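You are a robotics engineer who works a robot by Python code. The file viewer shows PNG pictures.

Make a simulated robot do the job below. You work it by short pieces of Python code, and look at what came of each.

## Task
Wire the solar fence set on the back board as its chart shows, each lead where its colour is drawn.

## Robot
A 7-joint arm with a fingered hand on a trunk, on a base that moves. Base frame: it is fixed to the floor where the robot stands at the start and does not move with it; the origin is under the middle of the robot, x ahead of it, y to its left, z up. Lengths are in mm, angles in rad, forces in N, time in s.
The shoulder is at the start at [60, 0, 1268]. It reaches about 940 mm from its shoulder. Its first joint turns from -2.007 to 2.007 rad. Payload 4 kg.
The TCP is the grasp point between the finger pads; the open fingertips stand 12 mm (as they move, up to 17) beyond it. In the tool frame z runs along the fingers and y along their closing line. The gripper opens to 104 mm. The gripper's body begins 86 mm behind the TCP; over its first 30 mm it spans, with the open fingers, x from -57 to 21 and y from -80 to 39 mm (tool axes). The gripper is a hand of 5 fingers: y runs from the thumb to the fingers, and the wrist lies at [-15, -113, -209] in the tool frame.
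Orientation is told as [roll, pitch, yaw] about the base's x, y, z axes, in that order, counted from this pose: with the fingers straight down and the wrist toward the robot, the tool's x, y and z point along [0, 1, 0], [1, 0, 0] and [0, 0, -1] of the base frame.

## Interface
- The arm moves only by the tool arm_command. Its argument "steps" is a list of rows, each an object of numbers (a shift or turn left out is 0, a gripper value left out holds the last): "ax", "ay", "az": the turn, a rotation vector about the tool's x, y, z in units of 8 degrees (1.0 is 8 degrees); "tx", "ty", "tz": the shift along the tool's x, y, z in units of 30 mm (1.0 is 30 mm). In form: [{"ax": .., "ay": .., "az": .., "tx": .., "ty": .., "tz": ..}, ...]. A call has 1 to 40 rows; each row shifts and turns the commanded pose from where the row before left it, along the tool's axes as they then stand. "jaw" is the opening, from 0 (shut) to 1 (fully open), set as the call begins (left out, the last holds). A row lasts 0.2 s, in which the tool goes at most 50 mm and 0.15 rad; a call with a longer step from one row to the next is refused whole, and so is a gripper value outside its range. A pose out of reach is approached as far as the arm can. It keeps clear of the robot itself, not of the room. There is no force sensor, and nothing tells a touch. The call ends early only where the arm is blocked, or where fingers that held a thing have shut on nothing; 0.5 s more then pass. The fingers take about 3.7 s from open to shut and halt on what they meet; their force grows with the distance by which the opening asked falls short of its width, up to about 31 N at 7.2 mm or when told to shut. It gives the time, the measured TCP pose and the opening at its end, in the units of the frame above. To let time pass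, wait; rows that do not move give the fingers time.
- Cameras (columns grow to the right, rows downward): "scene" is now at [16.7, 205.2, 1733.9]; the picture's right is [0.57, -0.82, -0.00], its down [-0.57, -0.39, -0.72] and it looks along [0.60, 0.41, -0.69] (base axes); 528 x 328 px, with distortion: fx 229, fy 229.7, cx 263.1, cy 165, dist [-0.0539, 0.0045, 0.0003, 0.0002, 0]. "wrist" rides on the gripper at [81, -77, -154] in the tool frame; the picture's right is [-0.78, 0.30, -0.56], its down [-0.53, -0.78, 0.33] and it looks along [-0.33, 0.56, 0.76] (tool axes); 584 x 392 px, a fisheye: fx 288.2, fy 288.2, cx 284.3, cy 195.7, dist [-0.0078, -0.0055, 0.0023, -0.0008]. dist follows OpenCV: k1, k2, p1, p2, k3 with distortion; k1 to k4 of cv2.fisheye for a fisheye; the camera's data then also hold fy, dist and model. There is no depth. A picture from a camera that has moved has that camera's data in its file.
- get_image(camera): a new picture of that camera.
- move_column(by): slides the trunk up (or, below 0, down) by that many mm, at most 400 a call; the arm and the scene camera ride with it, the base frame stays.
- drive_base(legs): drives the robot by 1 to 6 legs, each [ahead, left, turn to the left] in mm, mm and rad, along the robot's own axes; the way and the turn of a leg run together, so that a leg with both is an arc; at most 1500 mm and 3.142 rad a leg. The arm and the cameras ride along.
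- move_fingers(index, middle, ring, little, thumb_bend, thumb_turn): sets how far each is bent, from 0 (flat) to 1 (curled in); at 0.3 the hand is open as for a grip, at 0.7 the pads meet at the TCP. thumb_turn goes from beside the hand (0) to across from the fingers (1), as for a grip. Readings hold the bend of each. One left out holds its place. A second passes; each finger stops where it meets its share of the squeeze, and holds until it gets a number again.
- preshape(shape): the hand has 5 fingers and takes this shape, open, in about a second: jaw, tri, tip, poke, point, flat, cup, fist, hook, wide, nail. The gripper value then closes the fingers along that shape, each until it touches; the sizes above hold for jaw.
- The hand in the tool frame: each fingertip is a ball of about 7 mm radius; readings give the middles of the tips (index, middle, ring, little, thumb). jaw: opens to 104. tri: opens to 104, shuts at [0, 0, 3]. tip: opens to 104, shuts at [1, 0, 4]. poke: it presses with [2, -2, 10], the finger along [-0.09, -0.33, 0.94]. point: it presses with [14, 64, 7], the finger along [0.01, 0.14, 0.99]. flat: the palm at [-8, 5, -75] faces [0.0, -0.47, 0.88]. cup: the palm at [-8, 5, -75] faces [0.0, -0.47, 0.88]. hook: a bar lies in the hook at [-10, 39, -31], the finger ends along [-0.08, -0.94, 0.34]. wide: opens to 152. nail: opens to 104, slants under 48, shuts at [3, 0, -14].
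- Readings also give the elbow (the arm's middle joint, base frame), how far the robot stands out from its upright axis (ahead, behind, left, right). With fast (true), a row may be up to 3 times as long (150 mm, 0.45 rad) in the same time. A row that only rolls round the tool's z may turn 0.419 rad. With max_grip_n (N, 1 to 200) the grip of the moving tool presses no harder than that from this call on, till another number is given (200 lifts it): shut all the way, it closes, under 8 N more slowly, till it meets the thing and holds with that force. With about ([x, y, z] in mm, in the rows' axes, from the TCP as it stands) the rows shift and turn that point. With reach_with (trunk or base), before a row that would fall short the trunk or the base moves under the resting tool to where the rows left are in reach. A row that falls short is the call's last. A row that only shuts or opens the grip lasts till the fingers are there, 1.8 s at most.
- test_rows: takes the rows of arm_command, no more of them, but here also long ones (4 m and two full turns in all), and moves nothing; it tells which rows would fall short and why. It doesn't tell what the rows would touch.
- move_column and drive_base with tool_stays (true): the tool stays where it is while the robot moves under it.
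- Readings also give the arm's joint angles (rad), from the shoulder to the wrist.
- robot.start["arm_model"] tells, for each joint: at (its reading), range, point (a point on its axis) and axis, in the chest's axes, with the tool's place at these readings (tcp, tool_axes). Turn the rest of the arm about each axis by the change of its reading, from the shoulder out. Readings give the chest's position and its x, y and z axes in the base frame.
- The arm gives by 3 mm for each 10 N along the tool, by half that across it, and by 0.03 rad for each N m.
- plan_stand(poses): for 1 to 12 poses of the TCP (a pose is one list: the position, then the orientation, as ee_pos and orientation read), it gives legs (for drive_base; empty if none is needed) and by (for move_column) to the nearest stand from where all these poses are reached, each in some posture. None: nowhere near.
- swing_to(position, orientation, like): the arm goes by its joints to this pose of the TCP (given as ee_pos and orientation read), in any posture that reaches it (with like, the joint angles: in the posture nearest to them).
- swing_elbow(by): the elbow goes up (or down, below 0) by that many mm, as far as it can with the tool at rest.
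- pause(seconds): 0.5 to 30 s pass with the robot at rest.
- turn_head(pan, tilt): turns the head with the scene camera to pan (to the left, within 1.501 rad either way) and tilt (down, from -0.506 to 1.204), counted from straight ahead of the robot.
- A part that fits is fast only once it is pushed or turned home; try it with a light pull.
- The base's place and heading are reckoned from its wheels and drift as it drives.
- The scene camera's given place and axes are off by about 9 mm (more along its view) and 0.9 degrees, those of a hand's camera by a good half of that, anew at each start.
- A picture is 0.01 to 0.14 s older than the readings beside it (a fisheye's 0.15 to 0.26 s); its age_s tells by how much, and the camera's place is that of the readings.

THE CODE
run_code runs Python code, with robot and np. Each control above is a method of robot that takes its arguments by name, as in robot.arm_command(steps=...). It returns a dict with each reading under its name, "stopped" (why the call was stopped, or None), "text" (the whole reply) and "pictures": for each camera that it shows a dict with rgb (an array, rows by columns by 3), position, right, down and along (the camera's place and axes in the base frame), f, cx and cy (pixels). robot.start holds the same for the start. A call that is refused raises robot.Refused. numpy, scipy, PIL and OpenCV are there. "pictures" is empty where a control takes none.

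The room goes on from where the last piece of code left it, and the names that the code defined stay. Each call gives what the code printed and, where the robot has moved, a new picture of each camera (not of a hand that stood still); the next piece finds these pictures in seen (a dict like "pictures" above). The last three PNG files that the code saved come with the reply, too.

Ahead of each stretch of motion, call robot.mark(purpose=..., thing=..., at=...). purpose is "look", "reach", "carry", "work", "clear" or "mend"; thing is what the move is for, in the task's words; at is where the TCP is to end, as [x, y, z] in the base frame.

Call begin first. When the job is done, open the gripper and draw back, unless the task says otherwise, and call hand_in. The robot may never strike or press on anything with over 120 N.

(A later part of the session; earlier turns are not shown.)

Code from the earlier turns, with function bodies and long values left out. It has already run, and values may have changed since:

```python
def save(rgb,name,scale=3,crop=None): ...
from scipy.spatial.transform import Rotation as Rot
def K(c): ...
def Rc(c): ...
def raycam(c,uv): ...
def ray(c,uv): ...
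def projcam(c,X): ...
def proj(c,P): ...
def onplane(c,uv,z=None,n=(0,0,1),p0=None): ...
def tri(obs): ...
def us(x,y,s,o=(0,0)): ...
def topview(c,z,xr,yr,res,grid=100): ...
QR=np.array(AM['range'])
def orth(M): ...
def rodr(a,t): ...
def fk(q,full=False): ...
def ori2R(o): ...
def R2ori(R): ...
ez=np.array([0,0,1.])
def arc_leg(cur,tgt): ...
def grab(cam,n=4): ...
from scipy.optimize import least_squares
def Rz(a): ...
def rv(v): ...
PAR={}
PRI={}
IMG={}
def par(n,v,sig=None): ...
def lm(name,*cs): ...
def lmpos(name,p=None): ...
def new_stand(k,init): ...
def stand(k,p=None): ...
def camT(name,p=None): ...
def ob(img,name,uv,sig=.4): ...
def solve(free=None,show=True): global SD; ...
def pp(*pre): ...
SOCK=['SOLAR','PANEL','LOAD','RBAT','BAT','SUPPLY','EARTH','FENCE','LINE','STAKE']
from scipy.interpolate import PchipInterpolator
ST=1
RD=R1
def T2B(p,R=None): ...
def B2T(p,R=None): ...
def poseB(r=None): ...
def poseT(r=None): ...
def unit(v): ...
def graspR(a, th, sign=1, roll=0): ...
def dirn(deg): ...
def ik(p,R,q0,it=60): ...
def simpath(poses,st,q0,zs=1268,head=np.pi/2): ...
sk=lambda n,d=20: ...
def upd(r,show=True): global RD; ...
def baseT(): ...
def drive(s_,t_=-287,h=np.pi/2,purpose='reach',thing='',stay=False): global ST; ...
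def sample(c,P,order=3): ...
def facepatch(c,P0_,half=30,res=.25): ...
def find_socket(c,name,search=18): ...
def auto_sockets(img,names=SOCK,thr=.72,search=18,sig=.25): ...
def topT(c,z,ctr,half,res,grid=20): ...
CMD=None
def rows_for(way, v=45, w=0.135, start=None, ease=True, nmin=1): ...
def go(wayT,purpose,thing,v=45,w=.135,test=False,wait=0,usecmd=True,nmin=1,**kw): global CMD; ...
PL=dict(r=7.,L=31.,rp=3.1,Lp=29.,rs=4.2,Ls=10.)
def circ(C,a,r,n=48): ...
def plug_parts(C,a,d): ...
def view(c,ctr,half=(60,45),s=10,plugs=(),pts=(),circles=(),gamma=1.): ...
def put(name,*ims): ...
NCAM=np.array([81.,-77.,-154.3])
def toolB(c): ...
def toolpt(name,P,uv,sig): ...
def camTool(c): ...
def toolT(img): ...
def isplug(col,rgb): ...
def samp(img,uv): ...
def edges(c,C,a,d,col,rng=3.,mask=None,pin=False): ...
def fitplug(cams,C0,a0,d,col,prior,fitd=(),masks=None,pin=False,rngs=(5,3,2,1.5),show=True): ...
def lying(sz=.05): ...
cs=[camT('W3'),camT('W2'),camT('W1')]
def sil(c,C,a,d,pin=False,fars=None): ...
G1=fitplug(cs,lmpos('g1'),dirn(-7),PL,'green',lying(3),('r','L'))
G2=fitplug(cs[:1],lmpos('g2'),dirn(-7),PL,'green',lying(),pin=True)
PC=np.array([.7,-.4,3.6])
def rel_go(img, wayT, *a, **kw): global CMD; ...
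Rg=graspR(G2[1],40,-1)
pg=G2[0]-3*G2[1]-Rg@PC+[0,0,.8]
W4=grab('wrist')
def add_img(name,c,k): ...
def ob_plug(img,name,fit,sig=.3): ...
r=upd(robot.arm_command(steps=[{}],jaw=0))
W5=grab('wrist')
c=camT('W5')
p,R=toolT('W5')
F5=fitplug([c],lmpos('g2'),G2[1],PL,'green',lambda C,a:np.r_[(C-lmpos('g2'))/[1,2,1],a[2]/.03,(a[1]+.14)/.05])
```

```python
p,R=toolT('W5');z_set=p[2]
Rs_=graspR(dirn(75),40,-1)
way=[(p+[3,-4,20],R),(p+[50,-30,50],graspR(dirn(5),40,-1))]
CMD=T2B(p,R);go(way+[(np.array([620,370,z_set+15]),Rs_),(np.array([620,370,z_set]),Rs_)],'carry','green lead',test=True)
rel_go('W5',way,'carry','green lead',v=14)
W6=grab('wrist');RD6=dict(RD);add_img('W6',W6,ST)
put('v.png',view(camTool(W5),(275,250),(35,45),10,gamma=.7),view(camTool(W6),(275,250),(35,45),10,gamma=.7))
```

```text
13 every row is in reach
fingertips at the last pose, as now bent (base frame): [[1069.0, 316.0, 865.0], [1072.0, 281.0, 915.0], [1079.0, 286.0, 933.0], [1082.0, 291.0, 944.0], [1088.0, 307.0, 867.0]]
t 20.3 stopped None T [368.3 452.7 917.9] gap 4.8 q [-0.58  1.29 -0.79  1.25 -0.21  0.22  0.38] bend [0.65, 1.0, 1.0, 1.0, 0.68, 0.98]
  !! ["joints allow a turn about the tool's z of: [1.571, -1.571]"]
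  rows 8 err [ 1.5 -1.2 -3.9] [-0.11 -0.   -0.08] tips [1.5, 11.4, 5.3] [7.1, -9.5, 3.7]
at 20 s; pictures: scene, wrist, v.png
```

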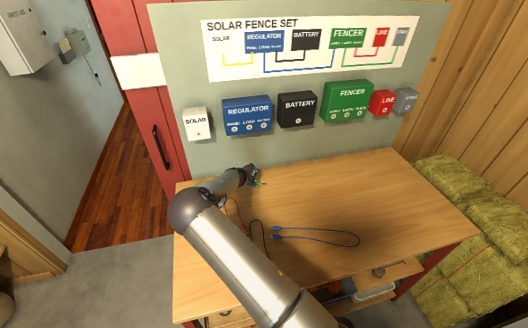

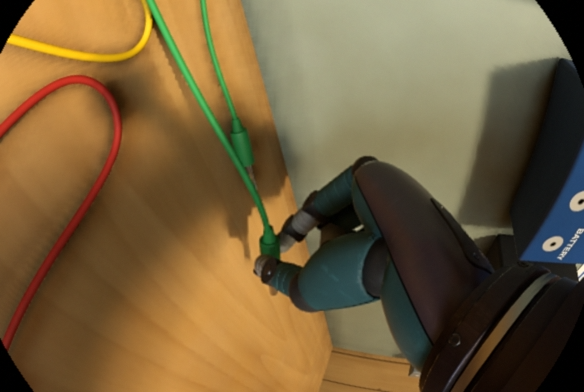

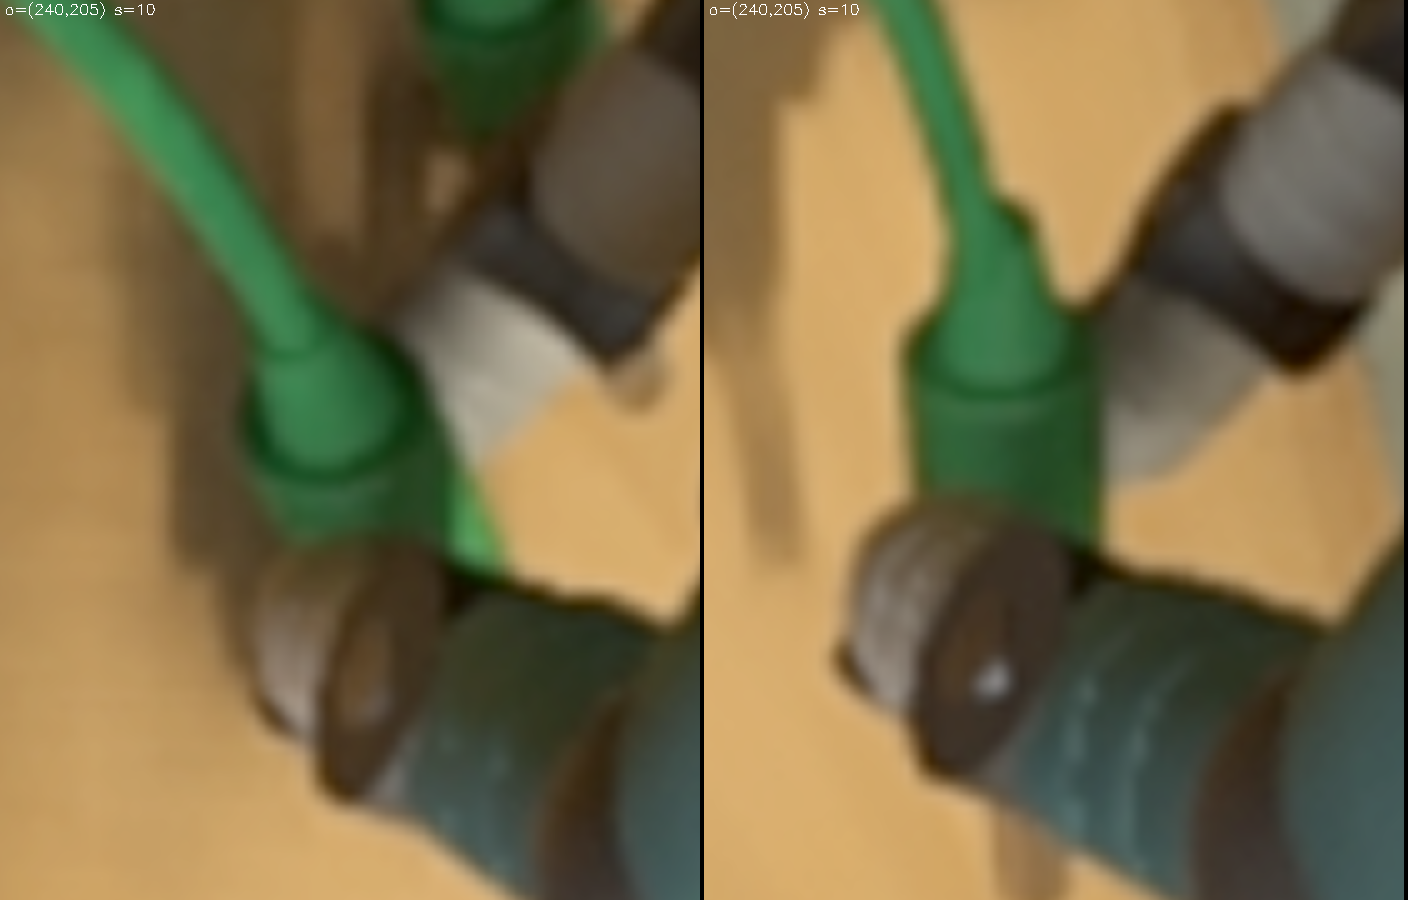

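```python
Rs_=graspR(dirn(88),40,-1)
go([(np.array([520,405,915]),graspR(dirn(50),40,-1)),(np.array([612,372,897]),Rs_)],'carry','green lead',v=35)
go([(np.array([618,370,878]),Rs_)],'carry','green lead',v=10)
robot.mark(purpose='clear',thing='green lead',at=list(map(float,CMD[0])))
upd(robot.arm_command(steps=[{}],jaw=.3))
W7=grab('wrist');add_img('W7',W7,ST);S7=grab('scene');add_img('S7',S7,ST)
```

```text
t 23.5 stopped stopped in row 12: the held thing left the tool; the commanded pose is now the measured one T [614.5 371.  894.4] gap 0.1 q [ 0.39  1.38 -0.66  0.98 -1.48 -1.43  0.  ] bend [0.69, 0.94, 0.96, 0.97, 0.7, 1.0]
  !! ["joints allow a turn about the tool's z of: [6.283, -2.967]", 'stopped in row 12: the held thing left the tool; the commanded pose is now the measured one']
  rows 12 err [ 2.5 -1.  -2.6] [-0.18 -0.05 -0.  ] tips [3.5, 3.2, 4.0] [0.2, -7.0, 2.4]
t 25.3 stopped None T [619.  370.2 877.1] gap 0.1 q [ 0.4   1.41 -0.65  0.95 -1.47 -1.42 -0.01] bend [0.69, 0.97, 0.99, 1.0, 0.7, 1.0]
  !! ["joints allow a turn about the tool's z of: [6.283, -3.665]"]
  rows 3 err [ 1.   0.2 -0.9] [-0.18  0.06 -0.  ] tips [3.1, 5.4, 5.0] [-0.4, -6.0, 3.4]
t 26.8 stopped None T [615.8 369.2 877.9] gap 30.5 q [ 0.4   1.41 -0.65  0.96 -1.47 -1.42 -0.01] bend [0.56, 0.93, 0.95, 0.96, 0.58, 1.0]
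  !! ["joints allow a turn about the tool's z of: [6.283, -3.665]"]
at 27 s; pictures: scene, wrist
```

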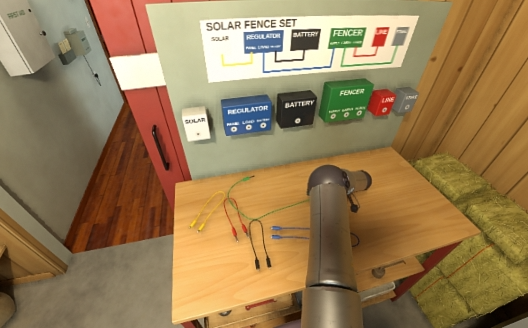

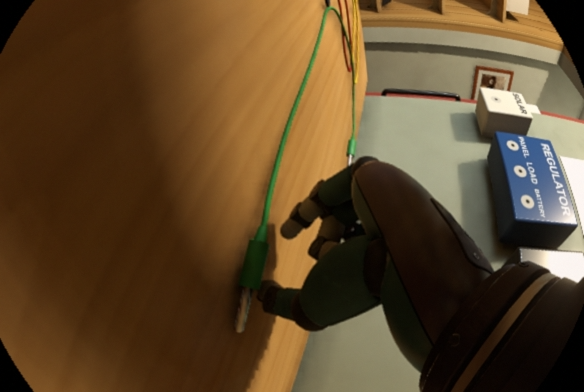

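```python
_go=go
def go(*a,**k):
    r=_go(*a,**k)
    if r and r['stopped']: raise RuntimeError('stopped: '+r['stopped'])
    return r
auto_sockets('W7',search=8);auto_sockets('S7');solve();pp('Z','Tf','wrist')
c=camT('W7');zt=PAR['Ztab']+7
A=onplane(c,(258,241),zt);B=onplane(c,(249,286),zt);print(A,B,onplane(c,(240,331),zt),toolT('W7')[0])
F7=fitplug([c],(A+B)/2,B-A,PL,'green',lying(1.5))
save(S7['rgb'],'s.png',9,(170,160,330,280))
put('v.png',view(c,(260,270),(45,70),7,[F7],gamma=.6),view(c,(335,85),(45,85),6,gamma=.6))
```

```text
W7 ['SOLAR 0.87 (-0.1,0.2)', 'PANEL 0.93 (0.2,-0.1)', 'LOAD 0.93 (0.0,-0.1)', 'RBAT 0.92 (0.2,0.0)']
S7 ['SOLAR 0.87 (-0.0,0.4)', 'PANEL 0.95 (-0.2,0.2)', 'LOAD 0.95 (-0.6,0.2)', 'RBAT 0.94 (-0.2,0.1)', 'BAT 0.95 (-0.4,0.2)', 'SUPPLY 0.94 (-0.4,0.1)', 'EARTH 0.93 (-0.5,0.1)', 'FENCE 0.91 (-0.1,0.1)', 'LINE 0.91 (-0.6,0.1)', 'STAKE 0.87 (-1.6,0.6)']
rms(sig) 0.39 []
{'wrist.p0': ((1.3), (0.6)), 'wrist.r0': ((0.0069), (0.0023)), 'wrist.p1': ((-5.7), (0.8)), 'wrist.r1': ((-0.0042), (0.0016)), 'wrist.p2': ((-5.4), (1.6)), 'wrist.r2': ((-0.0095), (0.0017)), 'Ztab': ((860.4), (0.9)), 'Zsock': ((1160.7), (1.3)), 'Tface': ((529.4), (1.5))}
[615.496 349.299 867.36 ] [643.078 359.797 867.36 ] [671.746 370.234 867.36 ] [615.438 368.848 878.883]
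fit [628.13 357.66 865.77] [0.962 0.275 0.   ] yaw 15.9 {} n [24] rms px 0.11 prior [-1.1  0. ]
at 27 s; pictures: s.png, v.png
```

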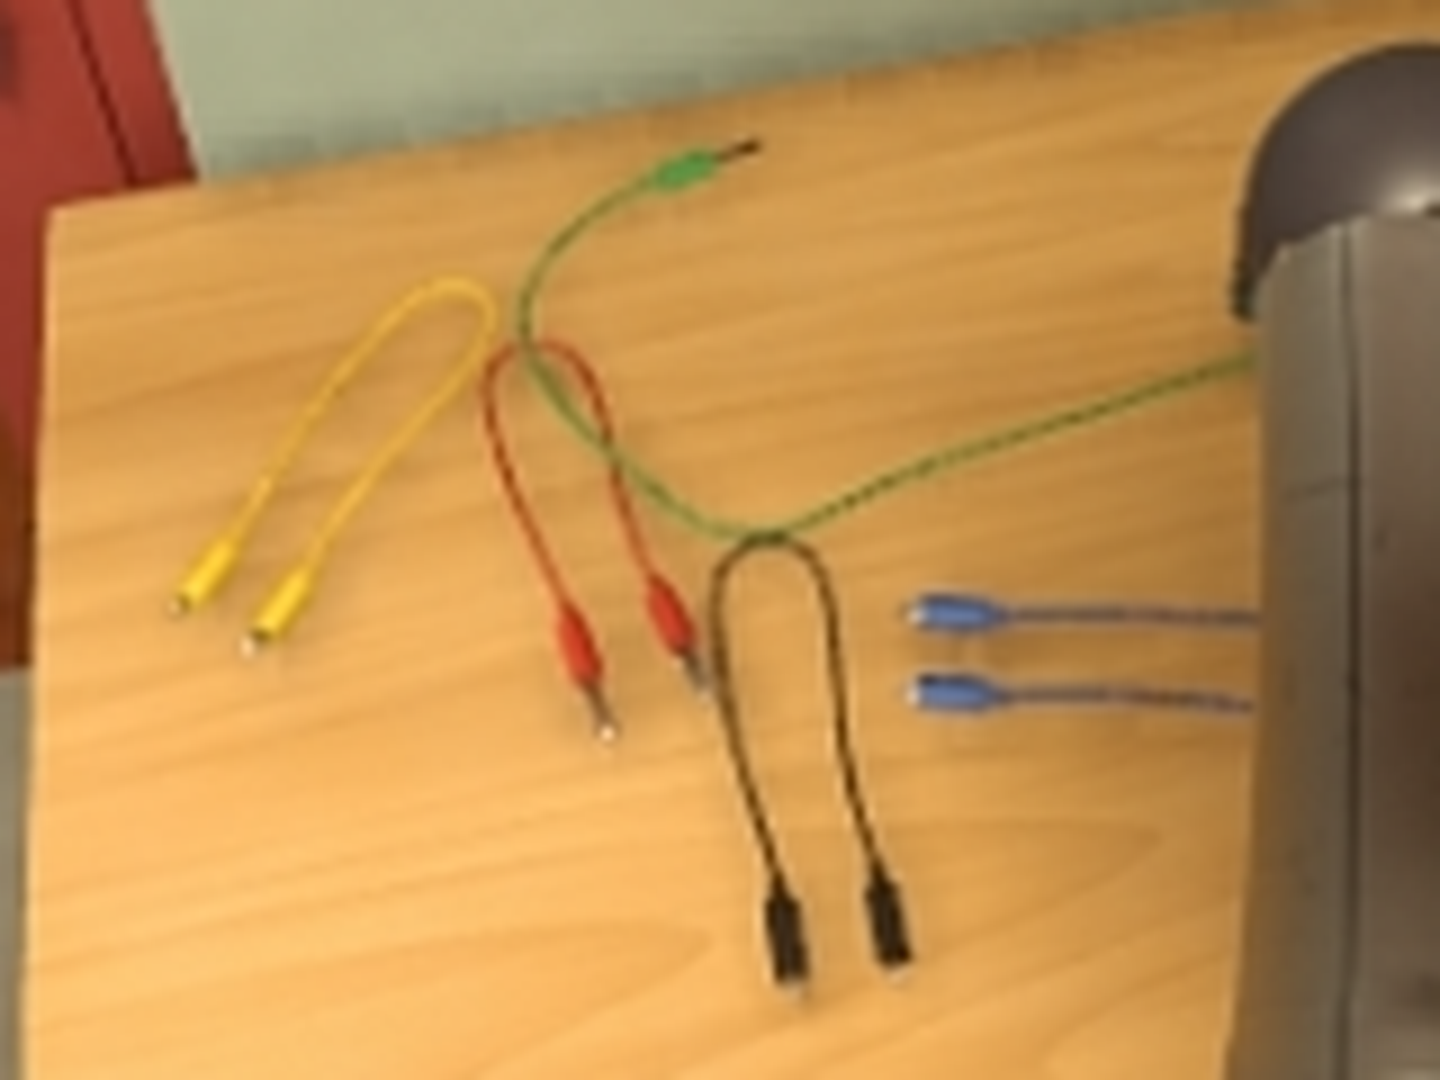

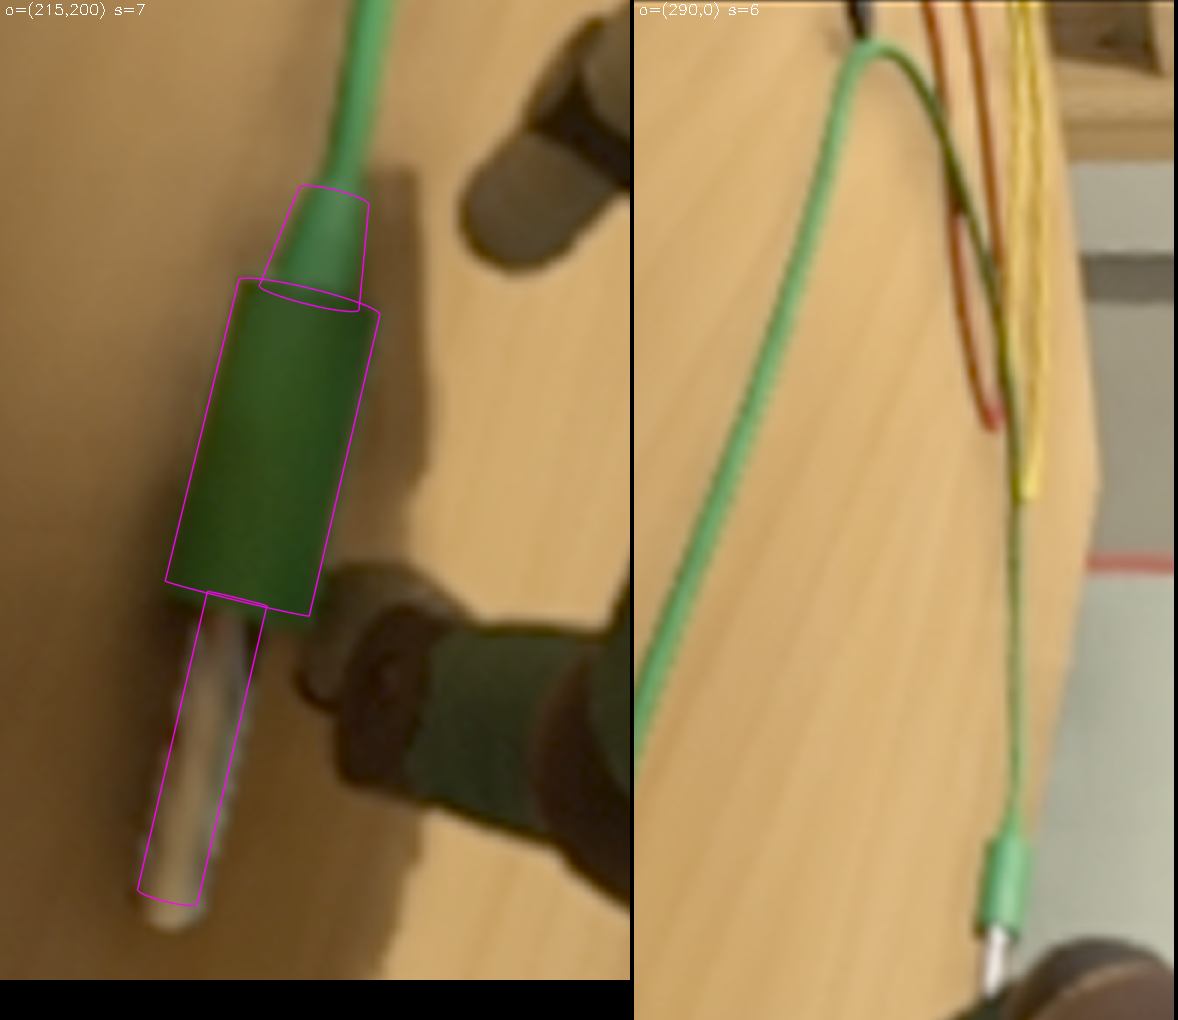

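```python
PL.update(r=6.9,L=30,rp=3.1,Lp=30.5,rs=4.0)
PS=dict(PL);PS.update(rp=2.7,Lp=9.)
F7=fitplug([c],F7[0],F7[1],PL,'green',lying(.5))
p,R=toolT('W7')
way=[(p+[-3,0,35],R),(np.array([605,350,975]),graspR(dirn(215),-15)),(np.array([600,340,1000]),graspR(dirn(140),0))]
Rg=graspR(F7[1],18)
CMD=T2B(p,R);go(way,'mend','green lead',test=True)
q=simpath([(str(i),)+w_ for i,w_ in enumerate(way)],(342,-284),RD['joint angles'],1187)
q=simpath([('stay',)+way[-1],('a',np.array([615,350,960]),graspR(dirn(70),15)),('pre',F7[0]+[0,0,50],Rg),('g',F7[0]+[0,0,4],Rg)],(560,-284),q,1187)
```

```text
fit [629.29 356.75 866.34] [ 0.963  0.27  -0.   ] yaw 15.7 {} n [23] rms px 0.24 prior [-2. -0.]
20 every row is in reach
fingertips at the last pose, as now bent (base frame): [[1074.0, 299.0, 995.0], [1061.0, 273.0, 1046.0], [1069.0, 260.0, 1055.0], [1077.0, 250.0, 1061.0], [1040.0, 264.0, 996.0]]
0              [ 0.54  1.25 -0.29  1.02 -1.82 -1.26  0.03] 0.0 0.0 elbow [ 513.   60. 1298.]
1              [ 0.31  0.95 -0.43  1.35 -1.8  -0.82  1.  ] 0.0 0.0 elbow [ 429.   47. 1390.]
2              [-0.25  1.09 -1.07  1.52 -1.77 -0.57  2.57] 0.0 0.0 elbow [ 266.   75. 1350.]
stay           [-0.87  1.36 -1.44  1.67 -1.71 -0.78  3.  ] 13.4 13.4 elbow [ 298.   -5. 1260.]
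a              [-0.66  1.87 -1.99  1.28 -1.77 -1.5   3.  ] 535.2 535.2 elbow [ 355.   39. 1083.]
pre            [-0.03  1.66 -1.94  0.22 -1.82 -2.01  3.  ] 939.8 939.8 elbow [ 551.  123. 1155.]
g              [ 0.06  1.69 -1.72  0.08 -1.95 -1.94  3.  ] 981.7 981.7 elbow [ 583.  122. 1146.]
at 27 s; pictures: scene, wrist
```

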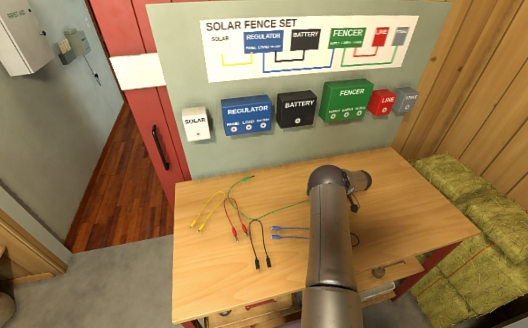

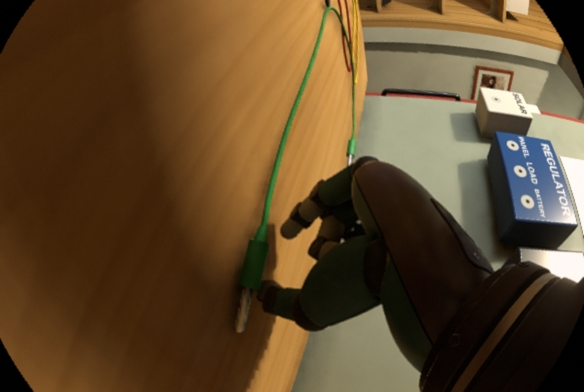

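```python
def chest(st=None,zs=None):
    if st is None:
        return B2T(RD['chest position'],orth(np.array(RD['chest axes']).T))
    return np.array([st[0],st[1],zs]),Rz(np.pi/2)
def ik3(p,R,q3,seed,ch):
    o,Rb=ch;p=Rb.T@(np.array(p)-o);R=Rb.T@R;fr=[0,1,3,4,5,6]
    def f(x):
        q=np.insert(x,2,q3);pc,Rc_=fk(q);return np.r_[(pc-p)/300,Rot.from_matrix(R@Rc_.T).as_rotvec()]
    so=least_squares(f,np.array(seed)[fr],bounds=([-3,-1,.03,-9,-9,-9],[3,3,2.7,9,9,9]),max_nfev=40)
    return np.insert(so.x,2,q3),300*np.linalg.norm(so.fun)
def postures(p,R,ch,seed=(0,1.2,0,.9,0,1.2,0),q3s=(-1,-.5,0,.5,1)):
    for q3 in q3s:
        q,e=ik3(p,R,q3,seed,ch);print('   ',q.round(2),'err %.0f'%e,'OK' if e<1 and (q>QR[:,0]).all() and (q<QR[:,1]).all() else '')
for st in((440,-284),(560,-284),(650,-284)):
    print(st);postures(F7[0]+[0,0,4],Rg,chest(st,1187),(0,1.2,0,.9,0,1.2,2.5))
print('stake');postures(sk('STAKE',18),graspR(dirn(90),18),chest((960,-284),1250),(0,1.2,0,.9,0,1.2,2.))
print('g1 natural');postures([700,420,870],graspR(dirn(170),18),chest((760,-284),1250),(0,1.2,0,.9,0,.5,0))
print('blue');postures(lmpos('b1'),graspR(dirn(160),18),chest((500,-284),1187),(0,1.2,0,.9,0,.5,0))
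```

```text
(440, -284)
    [-0.05  1.64 -1.    0.4   0.49  1.72  2.71] err 0 OK
    [ 0.02  1.57 -0.5   0.4   0.    1.69  2.81] err 0 OK
    [ 0.12  1.55  0.    0.4  -0.48  1.72  2.91] err 0 OK
    [ 0.22  1.57  0.5   0.4  -0.97  1.78  2.99] err 0 OK
    [ 0.3   1.64  1.    0.4  -1.46  1.88  3.03] err 0 
(560, -284)
    [-0.25  1.63 -1.    0.46  0.57  1.78  2.85] err 0 OK
    [-0.17  1.55 -0.5   0.46  0.09  1.74  2.96] err 0 OK
    [-0.06  1.52  0.    0.46 -0.39  1.76  3.08] err 0 
    [ 0.05  1.55  0.5   0.46 -0.86  1.83  3.17] err 0 
    [ 0.14  1.63  1.    0.46 -1.35  1.93  3.22] err 0 
(650, -284)
    [-0.31  1.67 -1.    0.29  0.64  1.91  3.02] err 0 
    [-0.26  1.62 -0.5   0.29  0.16  1.88  3.09] err 0 
    [-0.19  1.6   0.    0.29 -0.32  1.88  3.16] err 0 
    [-0.12  1.62  0.5   0.29 -0.8   1.92  3.23] err 0 
    [-0.06  1.67  1.    0.29 -1.29  1.99  3.27] err 0 
stake
    [-0.18  1.24 -1.    0.61  0.34  1.11  1.5 ] err 0 OK
    [-0.06  1.14 -0.5   0.61 -0.19  1.1   1.66] err 0 OK
    [ 0.08  1.11  0.    0.61 -0.69  1.16  1.79] err 0 OK
    [ 0.23  1.14  0.5   0.61 -1.15  1.27  1.88] err 0 OK
    [ 0.34  1.24  1.    0.61 -1.62  1.4   1.91] err 0 OK
g1 natural
    [-0.59  1.58 -1.    1.33  2.29  0.74 -1.  ] err 0 OK
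    [-0.32  1.33 -0.5   1.33  2.14  0.45 -1.38] err 0 OK
    [-0.    1.25  0.    1.33  2.34  0.19 -2.02] err 0 OK
    [ 0.31  1.33  0.5   1.33 -2.36  0.19  2.25] err 0 OK
    [ 0.58  1.58  1.    1.33 -2.15  0.48  1.55] err 0 OK
blue
    [-1.09  1.37 -1.    2.07  2.57  0.76 -1.1 ] err 0 OK
    [-0.66  0.99 -0.5   2.07 -0.22 -0.54  1.2 ] err 0 OK
    [-0.21  0.9   0.    2.07  0.21 -0.53  0.44] err 0 OK
    [ 0.25  0.99  0.5   2.07 -2.63  0.67  2.95] err 0 OK
    [ 0.68  1.37  1.    2.07 -2.53  0.98  2.32] err 0 OK
at 27 s; pictures: none, as the robot has not moved
```

```python
p,R=toolT('W7')
way=[(p+[-3,0,30],R),(np.array([610,350,965]),graspR(dirn(175),-5))]
rel_go('W7',way,'mend','green lead')
upd(robot.preshape(shape='tri'));print(RD['fingertips'])
drive(445,-284,purpose='mend',thing='green lead',stay=True);CMD=None
Rg=graspR(dirn(22),18);pre=F7[0]+[-8,0,55]
go([(np.array([615,350,950]),graspR(dirn(90),10)),(pre,Rg),(F7[0]+[0,0,4],Rg)],'mend','green lead',test=True)
W8=grab('wrist');add_img('W8',W8,ST);S8=grab('scene');add_img('S8',S8,ST);RD8=dict(RD)
```

```text
t 30.5 stopped None T [609.9 351.8 963. ] gap 29.3 q [ 0.03  1.05 -0.79  1.43 -1.54 -0.68  1.65] bend [0.56, 0.93, 0.95, 0.96, 0.59, 1.0]
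  !! ["joints allow a turn about the tool's z of: [0.698, -1.571]"]
  rows 15 err [-0.1  1.8 -2. ] [ 0.29 -0.01 -0.08] tips [0.1, 23.5, 3.9] [0.0, -24.4, 2.6]
t 31.4 stopped None T [610.  351.6 962.9] gap 101.5 q [ 0.03  1.05 -0.79  1.43 -1.54 -0.68  1.65] bend [0.3, 0.32, 0.95, 0.96, 0.3, 0.98]
[[8.3, 58.9, 2.8], [-8.8, 56.1, 4.5], [-23.8, -7.4, -55.5], [-37.0, -8.0, -62.8], [0.0, -59.1, 1.6]]
t 34.5 stopped None T [609.7 350.1 964.3] gap 98.9 q [-0.21  0.97 -0.78  1.6  -1.48 -0.54  1.68] bend [0.3, 0.3, 0.95, 0.96, 0.33, 0.98]
base [ 438.807 -289.275    1.565]
23 would fall short: row 8, 9, 10, 11, 12, 13, 14, 15, 16, 17, 18, 19, 20, 21, 22 (row 8: joint 7 at its end (1 is at the shoulder); short by 2.0 mm and 0.122 rad; another posture of the arm reaches the last pose; with reach_with the robot looks for a place from which the rows are in reach)
fingertips at the last pose, as now bent (base frame): [[1114.0, 241.0, 869.0], [1098.0, 237.0, 863.0], [1048.0, 291.0, 915.0], [1034.0, 288.0, 917.0], [1072.0, 353.0, 868.0]]
at 34 s; pictures: scene, wrist
```

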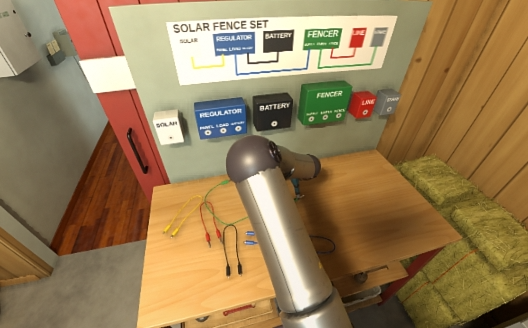

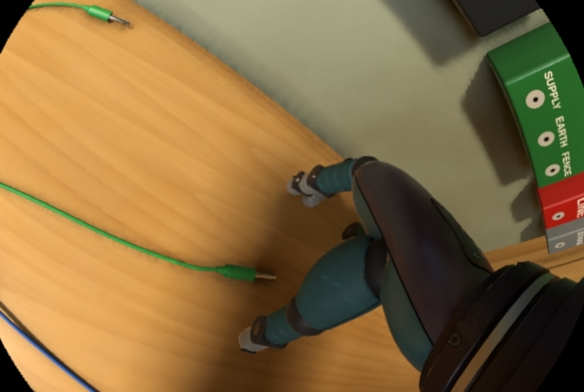

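```python
auto_sockets('W8');auto_sockets('S8');solve();pp('st3');print(baseT())
F8=fitplug([camT('W8')],F7[0],F7[1],PL,'green',lying())
F78=fitplug([camT('W8'),camT('W7')],F8[0],F8[1],PL,'green',lying(3),('r','L'))
def jpath(qb,pts,Rend,n=8,qa=None,ch=None,show=True):
    # TCP along the points, wrist joints and swivel blended from qa to qb
    o,Rb=ch or chest();qa=np.array(qa if qa is not None else RD['joint angles']);pts=np.array(pts,float)
    u=np.linspace(0,1,len(pts));fp=PchipInterpolator(u,pts);out=[];x=qa[[0,1,3]]
    for f_ in np.linspace(0,1,n+1)[1:]:
        q=qa+(qb-qa)*f_;p=Rb.T@(fp(f_)-o)
        def f(x): q[[0,1,3]]=x;return fk(q)[0]-p
        so=least_squares(f,x,bounds=([-2,-.3,.05],[2,2.7,2.65]));x=so.x;f(x);_,R,J,_=fk(q,True)
        out.append((fp(f_),Rb@R))
        if show: print('  ',q.round(2),'e%.0f'%np.linalg.norm(so.fun),'wrist',(Rb@J[5]+o).round(0),'cam',(fp(f_)+Rb@R@NCAM).round(0),'elbow',(Rb@J[3]+o).round(0))
    out[-1]=(pts[-1],Rend);return out
pre=F8[0]+[-8,0,55];p,R=poseT()
for q3,seed in((-.7,(0,1.2,0,.9,0,1.2,2.5)),(.4,(0,1.2,0,.9,2.2,-1.7,0))):
    qb,e=ik3(pre,Rg,q3,seed,chest());print(qb,e)
    way=jpath(qb,[p,(p+pre)/2+[0,0,15],pre],Rg)
    go(way+[(F8[0]+[0,0,4],Rg)],'mend','green lead',test=True)
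```

```text
W8 ['SUPPLY 0.96 (1.1,-1.4)', 'EARTH 0.96 (0.9,-1.5)', 'FENCE 0.95 (0.7,-1.6)', 'LINE 0.93 (0.4,-1.7)', 'STAKE 0.86 (0.2,-1.8)']
S8 ['SOLAR 0.90 (1.6,1.1)', 'PANEL 0.94 (1.3,0.5)', 'LOAD 0.95 (1.2,0.3)', 'RBAT 0.94 (1.2,0.4)', 'BAT 0.95 (1.4,0.3)', 'SUPPLY 0.94 (1.7,-0.2)', 'EARTH 0.94 (1.9,-0.4)', 'FENCE 0.92 (1.7,-0.4)', 'LINE 0.91 (2.2,-0.7)', 'STAKE 0.85 (2.6,-0.4)']
rms(sig) 0.37 []
{'st3.x': ((427.0), (2.4)), 'st3.y': ((2.0), (3.2)), 'st3.h': ((-0.098), (0.0034))}
[ 437.886 -289.544    1.565]
fit [630.22 356.65 867.4 ] [ 0.965  0.263 -0.001] yaw 15.2 {} n [36] rms px 0.23 prior [-0.1 -0.2]
fit [630.26 356.85 866.06] [0.965 0.261 0.002] yaw 15.1 {'r': np.float64(6.73), 'L': np.float64(31.32)} n [36, 23] rms px 0.20 prior [-0.4  0.5]
[-0.105  1.435 -0.7    0.633  0.131  1.596  2.65 ] 3.45440167981728e-07
   [-0.3   0.97 -0.77  1.67 -1.28 -0.27  1.8 ] e0 wrist [ 555.  228. 1161.] cam [ 489.  305. 1103.] elbow [ 355.   51. 1386.]
   [-0.38  1.   -0.76  1.68 -1.08 -0.    1.92] e0 wrist [ 515.  234. 1146.] cam [ 477.  332. 1096.] elbow [ 330.   48. 1378.]
   [-0.44  1.06 -0.75  1.62 -0.88  0.26  2.04] e0 wrist [ 479.  251. 1129.] cam [ 474.  360. 1090.] elbow [ 309.   50. 1360.]
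   [-0.47  1.13 -0.74  1.51 -0.68  0.53  2.16] e0 wrist [ 451.  277. 1113.] cam [ 480.  387. 1088.] elbow [ 297.   58. 1338.]
   [-0.45  1.2  -0.73  1.35 -0.47  0.8   2.28] e0 wrist [ 436.  314. 1104.] cam [ 499.  411. 1092.] elbow [ 299.   70. 1314.]
   [-0.37  1.27 -0.72  1.15 -0.27  1.06  2.41] e0 wrist [ 440.  356. 1103.] cam [ 530.  429. 1097.] elbow [ 318.   87. 1291.]
   [-0.26  1.35 -0.71  0.91 -0.07  1.33  2.53] e0 wrist [ 464.  398. 1110.] cam [ 573.  438. 1100.] elbow [ 353.  105. 1266.]
   [-0.11  1.43 -0.7   0.63  0.13  1.6   2.65] e0 wrist [ 507.  432. 1117.] cam [ 621.  439. 1094.] elbow [ 404.  120. 1236.]
23 every row is in reach
fingertips at the last pose, as now bent (base frame): [[1116.0, 242.0, 871.0], [1099.0, 237.0, 864.0], [1049.0, 291.0, 917.0], [1036.0, 288.0, 918.0], [1074.0, 354.0, 869.0]]
[ 0.22   1.386  0.4    0.633  2.251 -1.717 -0.189] 7.562052587572802e-11
   [-0.04  0.95 -0.64  1.7  -1.02 -0.69  1.44] e0 wrist [ 631.  191. 1140.] cam [ 542.  262. 1118.] elbow [ 430.   58. 1393.]
   [ 0.06  0.96 -0.49  1.81 -0.55 -0.83  1.21] e0 wrist [ 623.  153. 1094.] cam [ 549.  242. 1105.] elbow [ 457.   61. 1388.]
   [ 0.08  1.   -0.34  1.89 -0.08 -0.98  0.98] e0 wrist [ 582.  135. 1053.] cam [ 530.  234. 1085.] elbow [ 465.   69. 1376.]
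   [ 0.06  1.06 -0.19  1.88  0.38 -1.13  0.74] e0 wrist [ 526.  141. 1021.] cam [ 498.  246. 1064.] elbow [ 458.   80. 1359.]
   [ 0.02  1.14 -0.04  1.76  0.85 -1.27  0.51] e0 wrist [464. 176. 996.] cam [ 466.  282. 1045.] elbow [ 447.   92. 1335.]
   [ 0.01  1.23  0.1   1.48  1.32 -1.42  0.28] e0 wrist [409. 250. 991.] cam [ 456.  344. 1043.] elbow [ 444.  104. 1307.]
   [ 0.07  1.3   0.25  1.07  1.78 -1.57  0.04] e0 wrist [ 406.  357. 1038.] cam [ 502.  413. 1072.] elbow [ 464.  111. 1280.]
   [ 0.22  1.39  0.4   0.63  2.25 -1.72 -0.19] e0 wrist [ 507.  432. 1117.] cam [ 621.  439. 1094.] elbow [ 516.  110. 1253.]
27 every row is in reach
fingertips at the last pose, as now bent (base frame): [[1115.0, 242.0, 871.0], [1099.0, 237.0, 864.0], [1049.0, 291.0, 917.0], [1035.0, 288.0, 918.0], [1073.0, 354.0, 869.0]]
at 34 s; pictures: scene, wrist
```

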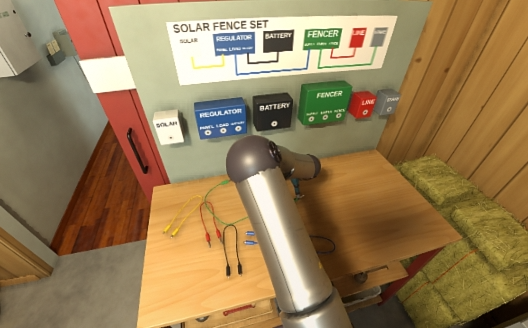

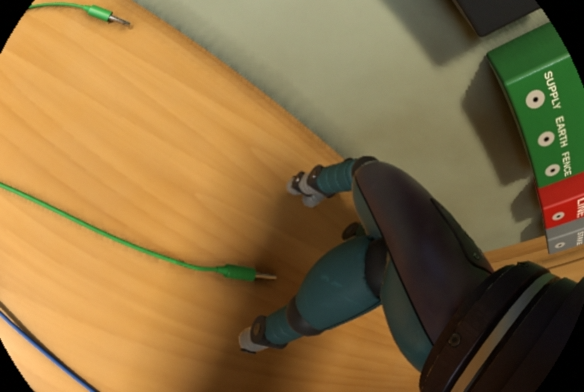

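```python
Rg=graspR(dirn(18),16)
qb,e=ik3(pre,Rg,-.7,(0,1.2,0,.9,0,1.2,2.5),chest())
way=jpath(qb,[p,(p+pre)/2+[0,0,15],pre],Rg,show=False)
go(way+[(F8[0]+[0,0,4],Rg)],'mend','green lead',test=True)
go(way,'mend','green lead',jaw=.25)
NI=8
def look(scene=False,show=True,search=10):
    global NI,WI,RDS
    NI+=1;WI=f'W{NI}';add_img(WI,grab('wrist'),ST);RDS[NI]=dict(RD);auto_sockets(WI,search=search,thr=.8)
    if scene: add_img(f'S{NI}',grab('scene'),ST);auto_sockets(f'S{NI}',search=search,thr=.8)
    refit();return camT(WI)
def refit():
    solve(lambda n:n.startswith((WI+'.',f'S{NI}.',f'st{ST}.')) or (n.split('.')[0] in IMG and IMG[n.split('.')[0]][2]==ST))
RDS={}
c=look();p,R=toolT(WI)
F9=fitplug([c],F8[0],F8[1],PL,'green',lying(),pin=True)
F89=fitplug([c,camT('W8')],F8[0],F8[1],PL,'green',lying(3),('r','L','rp'),pin=True)
put('v.png',view(c,(265,250),(70,55),9,[F9],circles=[(p+R@RD['fingertips'][i],None,7) for i in(0,1,4)],gamma=.8))
print(RD['fingertips'])
```

```text
23 every row is in reach
fingertips at the last pose, as now bent (base frame): [[1112.0, 240.0, 871.0], [1095.0, 237.0, 865.0], [1051.0, 294.0, 918.0], [1037.0, 292.0, 920.0], [1078.0, 355.0, 869.0]]
t 39.4 stopped None T [621.2 356.5 920.8] gap 26.3 q [-0.    1.44 -0.47  0.52 -0.04  1.7   2.74] bend [0.6, 0.6, 0.95, 0.96, 0.6, 1.0]
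  !! ["joints allow a turn about the tool's z of: [0.349, -6.283]"]
  rows 22 err [-1.  -0.1 -1.6] [-0.22 -0.06 -0.3 ] tips [8.3, 20.1, 4.2] [0.2, -21.3, 2.7]
W9 []
rms(sig) 0.37 []
fit [630.99 357.04 867.4 ] [ 0.968  0.251 -0.002] yaw 14.5 {} n [47] rms px 0.38 prior [-0.1 -0.3]
fit [631.03 356.89 866.92] [ 0.966  0.26  -0.   ] yaw 15.0 {'r': np.float64(6.75), 'L': np.float64(29.63), 'rp': np.float64(1.97)} n [47, 50] rms px 0.29 prior [-0.2 -0. ]
[[8.3, 20.1, 4.2], [-8.7, 20.1, 3.9], [-25.2, -6.5, -56.1], [-37.0, -8.0, -62.8], [0.2, -21.3, 2.7]]
at 39 s; pictures: scene, wrist, v.png
```

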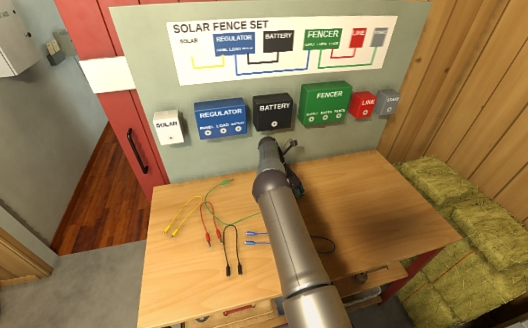

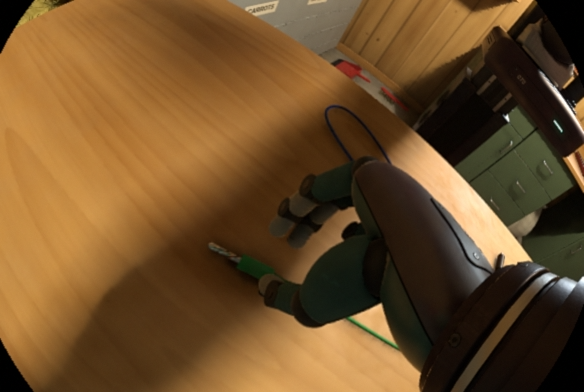

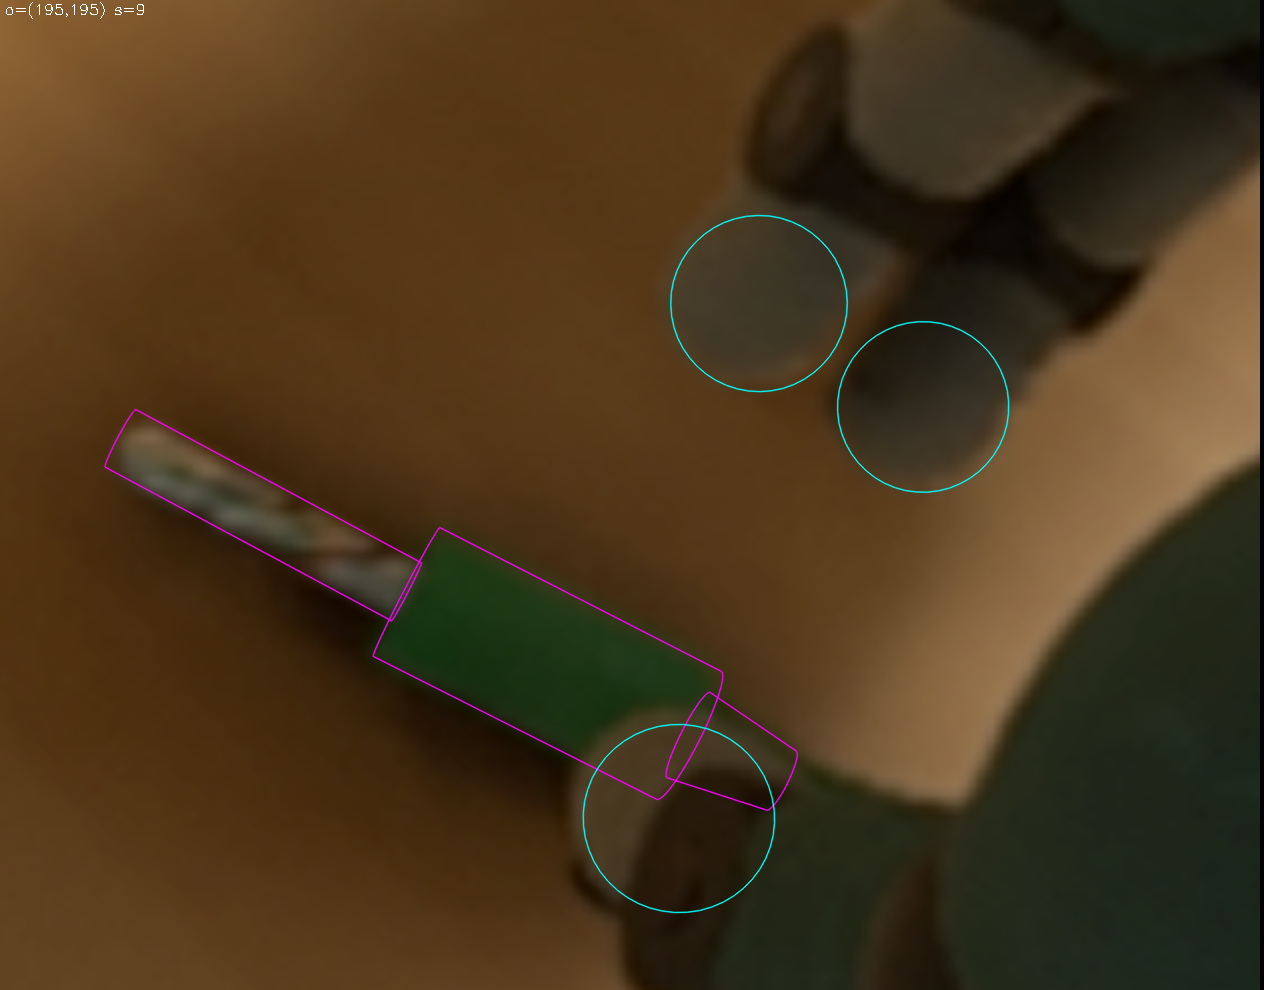

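```python
TIPS=np.array([[8.3,20.3,4.1],[-8.7,20.3,4.1],[.2,-20.7,2.9]])
def grasp_pose(F,th=15,roll=4,ahead=3.5,dyaw=0,dz=0):
    C,a=F[0],F[1];a=Rz(np.radians(dyaw))@unit([a[0],a[1],0]);R=graspR(a,th,1,-roll)
    tp=TIPS@R.T;side=np.cross(a,ez);mid=(tp[0]+tp[1])/4+tp[2]/2
    p=C-a*ahead-side*(mid@side);p[2]=PAR['Ztab']+7.2+dz-tp[:,2].min()
    return p,R
pg,Rg=grasp_pose(F89,15,3,dyaw=2);print(pg,(TIPS@Rg.T+pg).round(1))
CMD=T2B(p,R);go([(pg+[0,0,18],Rg),(pg,Rg)],'mend','green lead',v=16,test=True)
print(ik3(pg,Rg,-.47,RD['joint angles'],chest()))
```

```text
[627.694 355.844 872.748] [[642.3 339.  872. ]
 [626.7 334.  867.6]
 [622.6 375.7 868.9]]
5 every row is in reach
fingertips at the last pose, as now bent (base frame): [[1100.0, 277.0, 872.0], [1083.0, 273.0, 868.0], [1047.0, 296.0, 920.0], [1034.0, 294.0, 923.0], [1083.0, 315.0, 869.0]]
(array([ 0.067,  1.644, -0.47 ,  0.233, -0.027,  1.824,  2.753]), np.float64(7.769034713375814e-09))
at 39 s; pictures: scene, wrist
```

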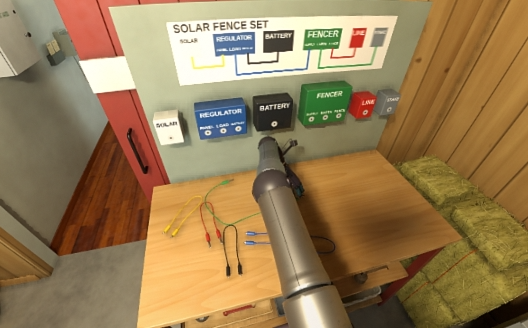

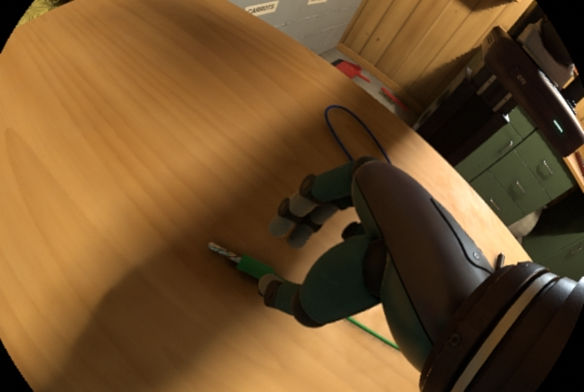

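```python
rel_go(WI,[(pg+[0,0,18],Rg),(pg,Rg)],'mend','green lead',v=16)
c=look();p,R=toolT(WI);Wa=WI
Fa=fitplug([c],F89[0],F89[1],PL,'green',lying());print(p,R.T@(Fa[0]-p),R.T@Fa[1],RD['fingertips'])
r=upd(robot.arm_command(steps=[{}],jaw=0,max_grip_n=15));print(r['fingertips'])
c=look();p,R=toolT(WI);Wb=WI
Fb=fitplug([c],Fa[0],Fa[1],PL,'green',lying());print(p,R.T@(Fb[0]-p),R.T@Fb[1])
put('v.png',view(camT(Wa),(265,245),(50,40),7,[Fa],gamma=.6),view(c,(265,245),(50,40),7,[Fb],circles=[(p+R@RD['fingertips'][i],None,7) for i in(0,1,4)],gamma=.6))
```

```text
t 41.0 stopped None T [626.4 355.2 874. ] gap 26.8 q [ 0.06  1.63 -0.47  0.26 -0.03  1.81  2.75] bend [0.6, 0.59, 0.95, 0.96, 0.6, 1.0]
  !! ["joints allow a turn about the tool's z of: [0.0, -5.061]"]
  rows 5 err [-1.3 -0.6  1.3] [0.01 0.05 0.25] tips [8.3, 20.1, 4.2] [0.2, -21.3, 2.7]
W10 []
rms(sig) 0.37 []
fit [630.39 355.75 867.42] [ 0.961  0.277 -0.   ] yaw 16.1 {} n [32] rms px 0.40 prior [ 0.2 -0.1]
[627.492 354.764 874.634] [ 1.103 -0.467  7.75 ] [0.966 0.02  0.259] [[8.3, 20.1, 4.2], [-8.8, 21.1, 4.8], [-25.2, -6.5, -56.1], [-37.0, -8.0, -62.8], [0.2, -21.3, 2.7]]
t 42.9 stopped None T [626.7 355.3 874.4] gap 8.7 q [ 0.06  1.63 -0.47  0.26 -0.03  1.81  2.75] bend [0.68, 0.67, 1.0, 1.0, 0.66, 1.0]
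  !! ["joints allow a turn about the tool's z of: [0.0, -5.061]"]
[[9.0, 10.0, 2.6], [-9.9, 11.0, 4.1], [-25.2, -7.8, -61.9], [-36.1, -7.6, -68.0], [1.1, -10.5, 1.9]]
W11 []
rms(sig) 0.37 []
fit [630.18 356.25 867.4 ] [ 0.973  0.23  -0.   ] yaw 13.3 {} n [10] rms px 0.50 prior [-0. -0.]
[627.661 354.896 875.016] [ 0.755 -0.949  8.038] [0.963 0.069 0.261]
at 43 s; pictures: scene, wrist, v.png
```

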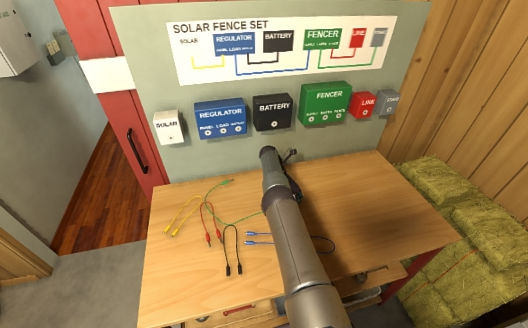

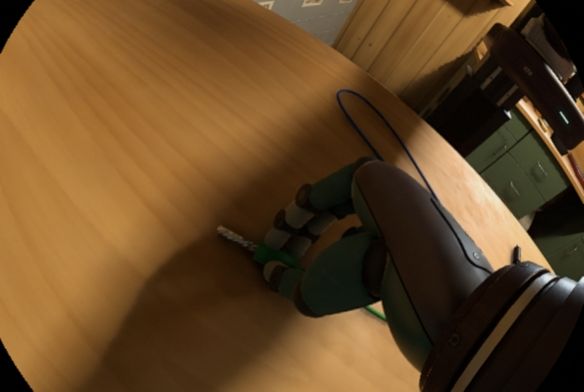

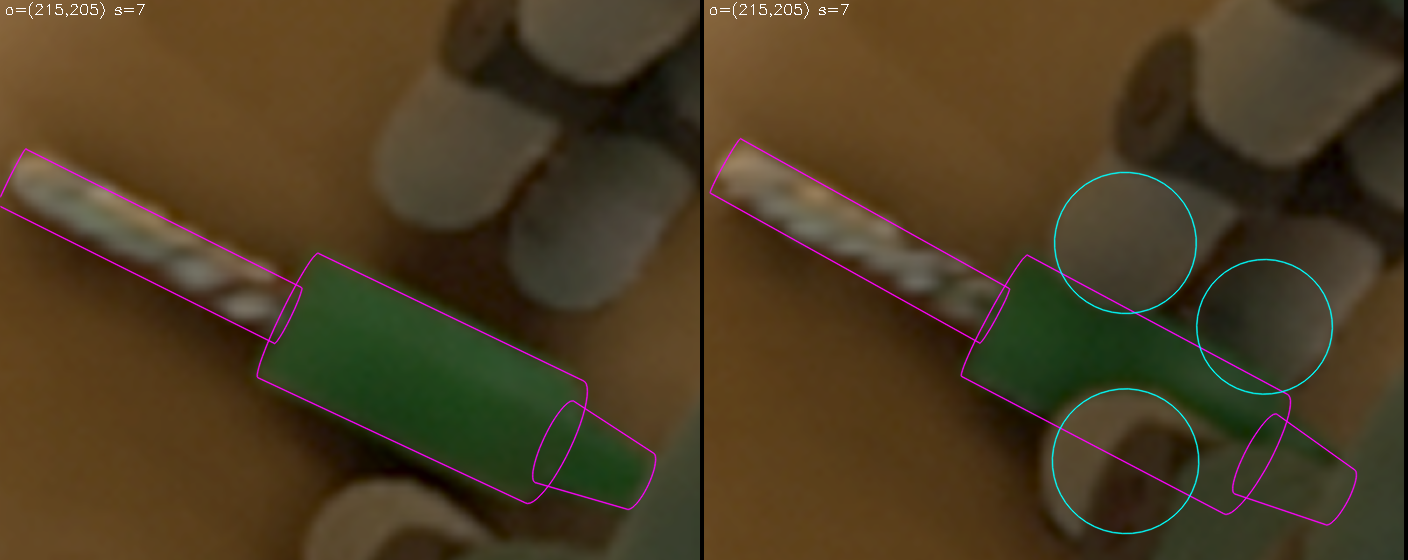

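```python
upd(robot.arm_command(steps=[{}],jaw=.2),False)
p,R=toolT(WI);a=Fa[1]
rel_go(WI,[(p+[0,0,-4]-a*.5,graspR(a,13.5,1,-4))],'mend','green lead',nmin=2)
c=look();p,R=toolT(WI);Wa2=WI
Fa2=fitplug([c],Fb[0],Fb[1],PL,'green',lying());print(p,R.T@(Fa2[0]-p),R.T@Fa2[1],RD['fingertips'])
def tabletex(imgs,ctr,half=130,res=.5): return [topview(camT(i),PAR['Ztab'],(ctr[0]-half,ctr[0]+half),(ctr[1]-half,ctr[1]+half),res,0) for i in imgs]
put('v.png',view(camT(Wa),(265,245),(50,45),7,[Fa],gamma=.5),view(c,(265,245),(50,45),7,[Fa2],circles=[(p+R@RD['fingertips'][i],None,7) for i in(0,1,4)],gamma=.5))
print([(p+R@RD['fingertips'][i]).round(1) for i in(0,1,4)])
```

```text
t 46.7 stopped None T [625.5 355.4 873.8] gap 21.0 q [ 0.15  1.71  0.57  0.07 -1.04  1.94  2.78] bend [0.62, 0.62, 0.95, 0.96, 0.62, 1.0]
  !! ["joints allow a turn about the tool's z of: [0.0, -5.061]"]
  rows 2 err [-1.7  0.7  2.8] [ 0.54  0.16 -0.02] tips [9.3, 17.6, 4.3] [-1.0, -19.7, 3.3]
W12 []
rms(sig) 0.37 []
fit [628.7  354.37 867.41] [ 0.942  0.335 -0.   ] yaw 19.5 {} n [27] rms px 0.43 prior [ 0.1 -0. ]
[625.782 354.515 874.343] [1.046 0.53  7.43 ] [ 0.971 -0.06   0.231] [[9.3, 17.6, 4.3], [-7.7, 18.1, 3.5], [-24.6, -6.9, -55.0], [-36.2, -7.8, -62.3], [-1.0, -19.7, 3.3]]
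[array([640.3, 340.3, 873.4]), array([624.5, 335. , 870.2]), array([620.2, 373.2, 869.7])]
at 47 s; pictures: scene, wrist, v.png
```

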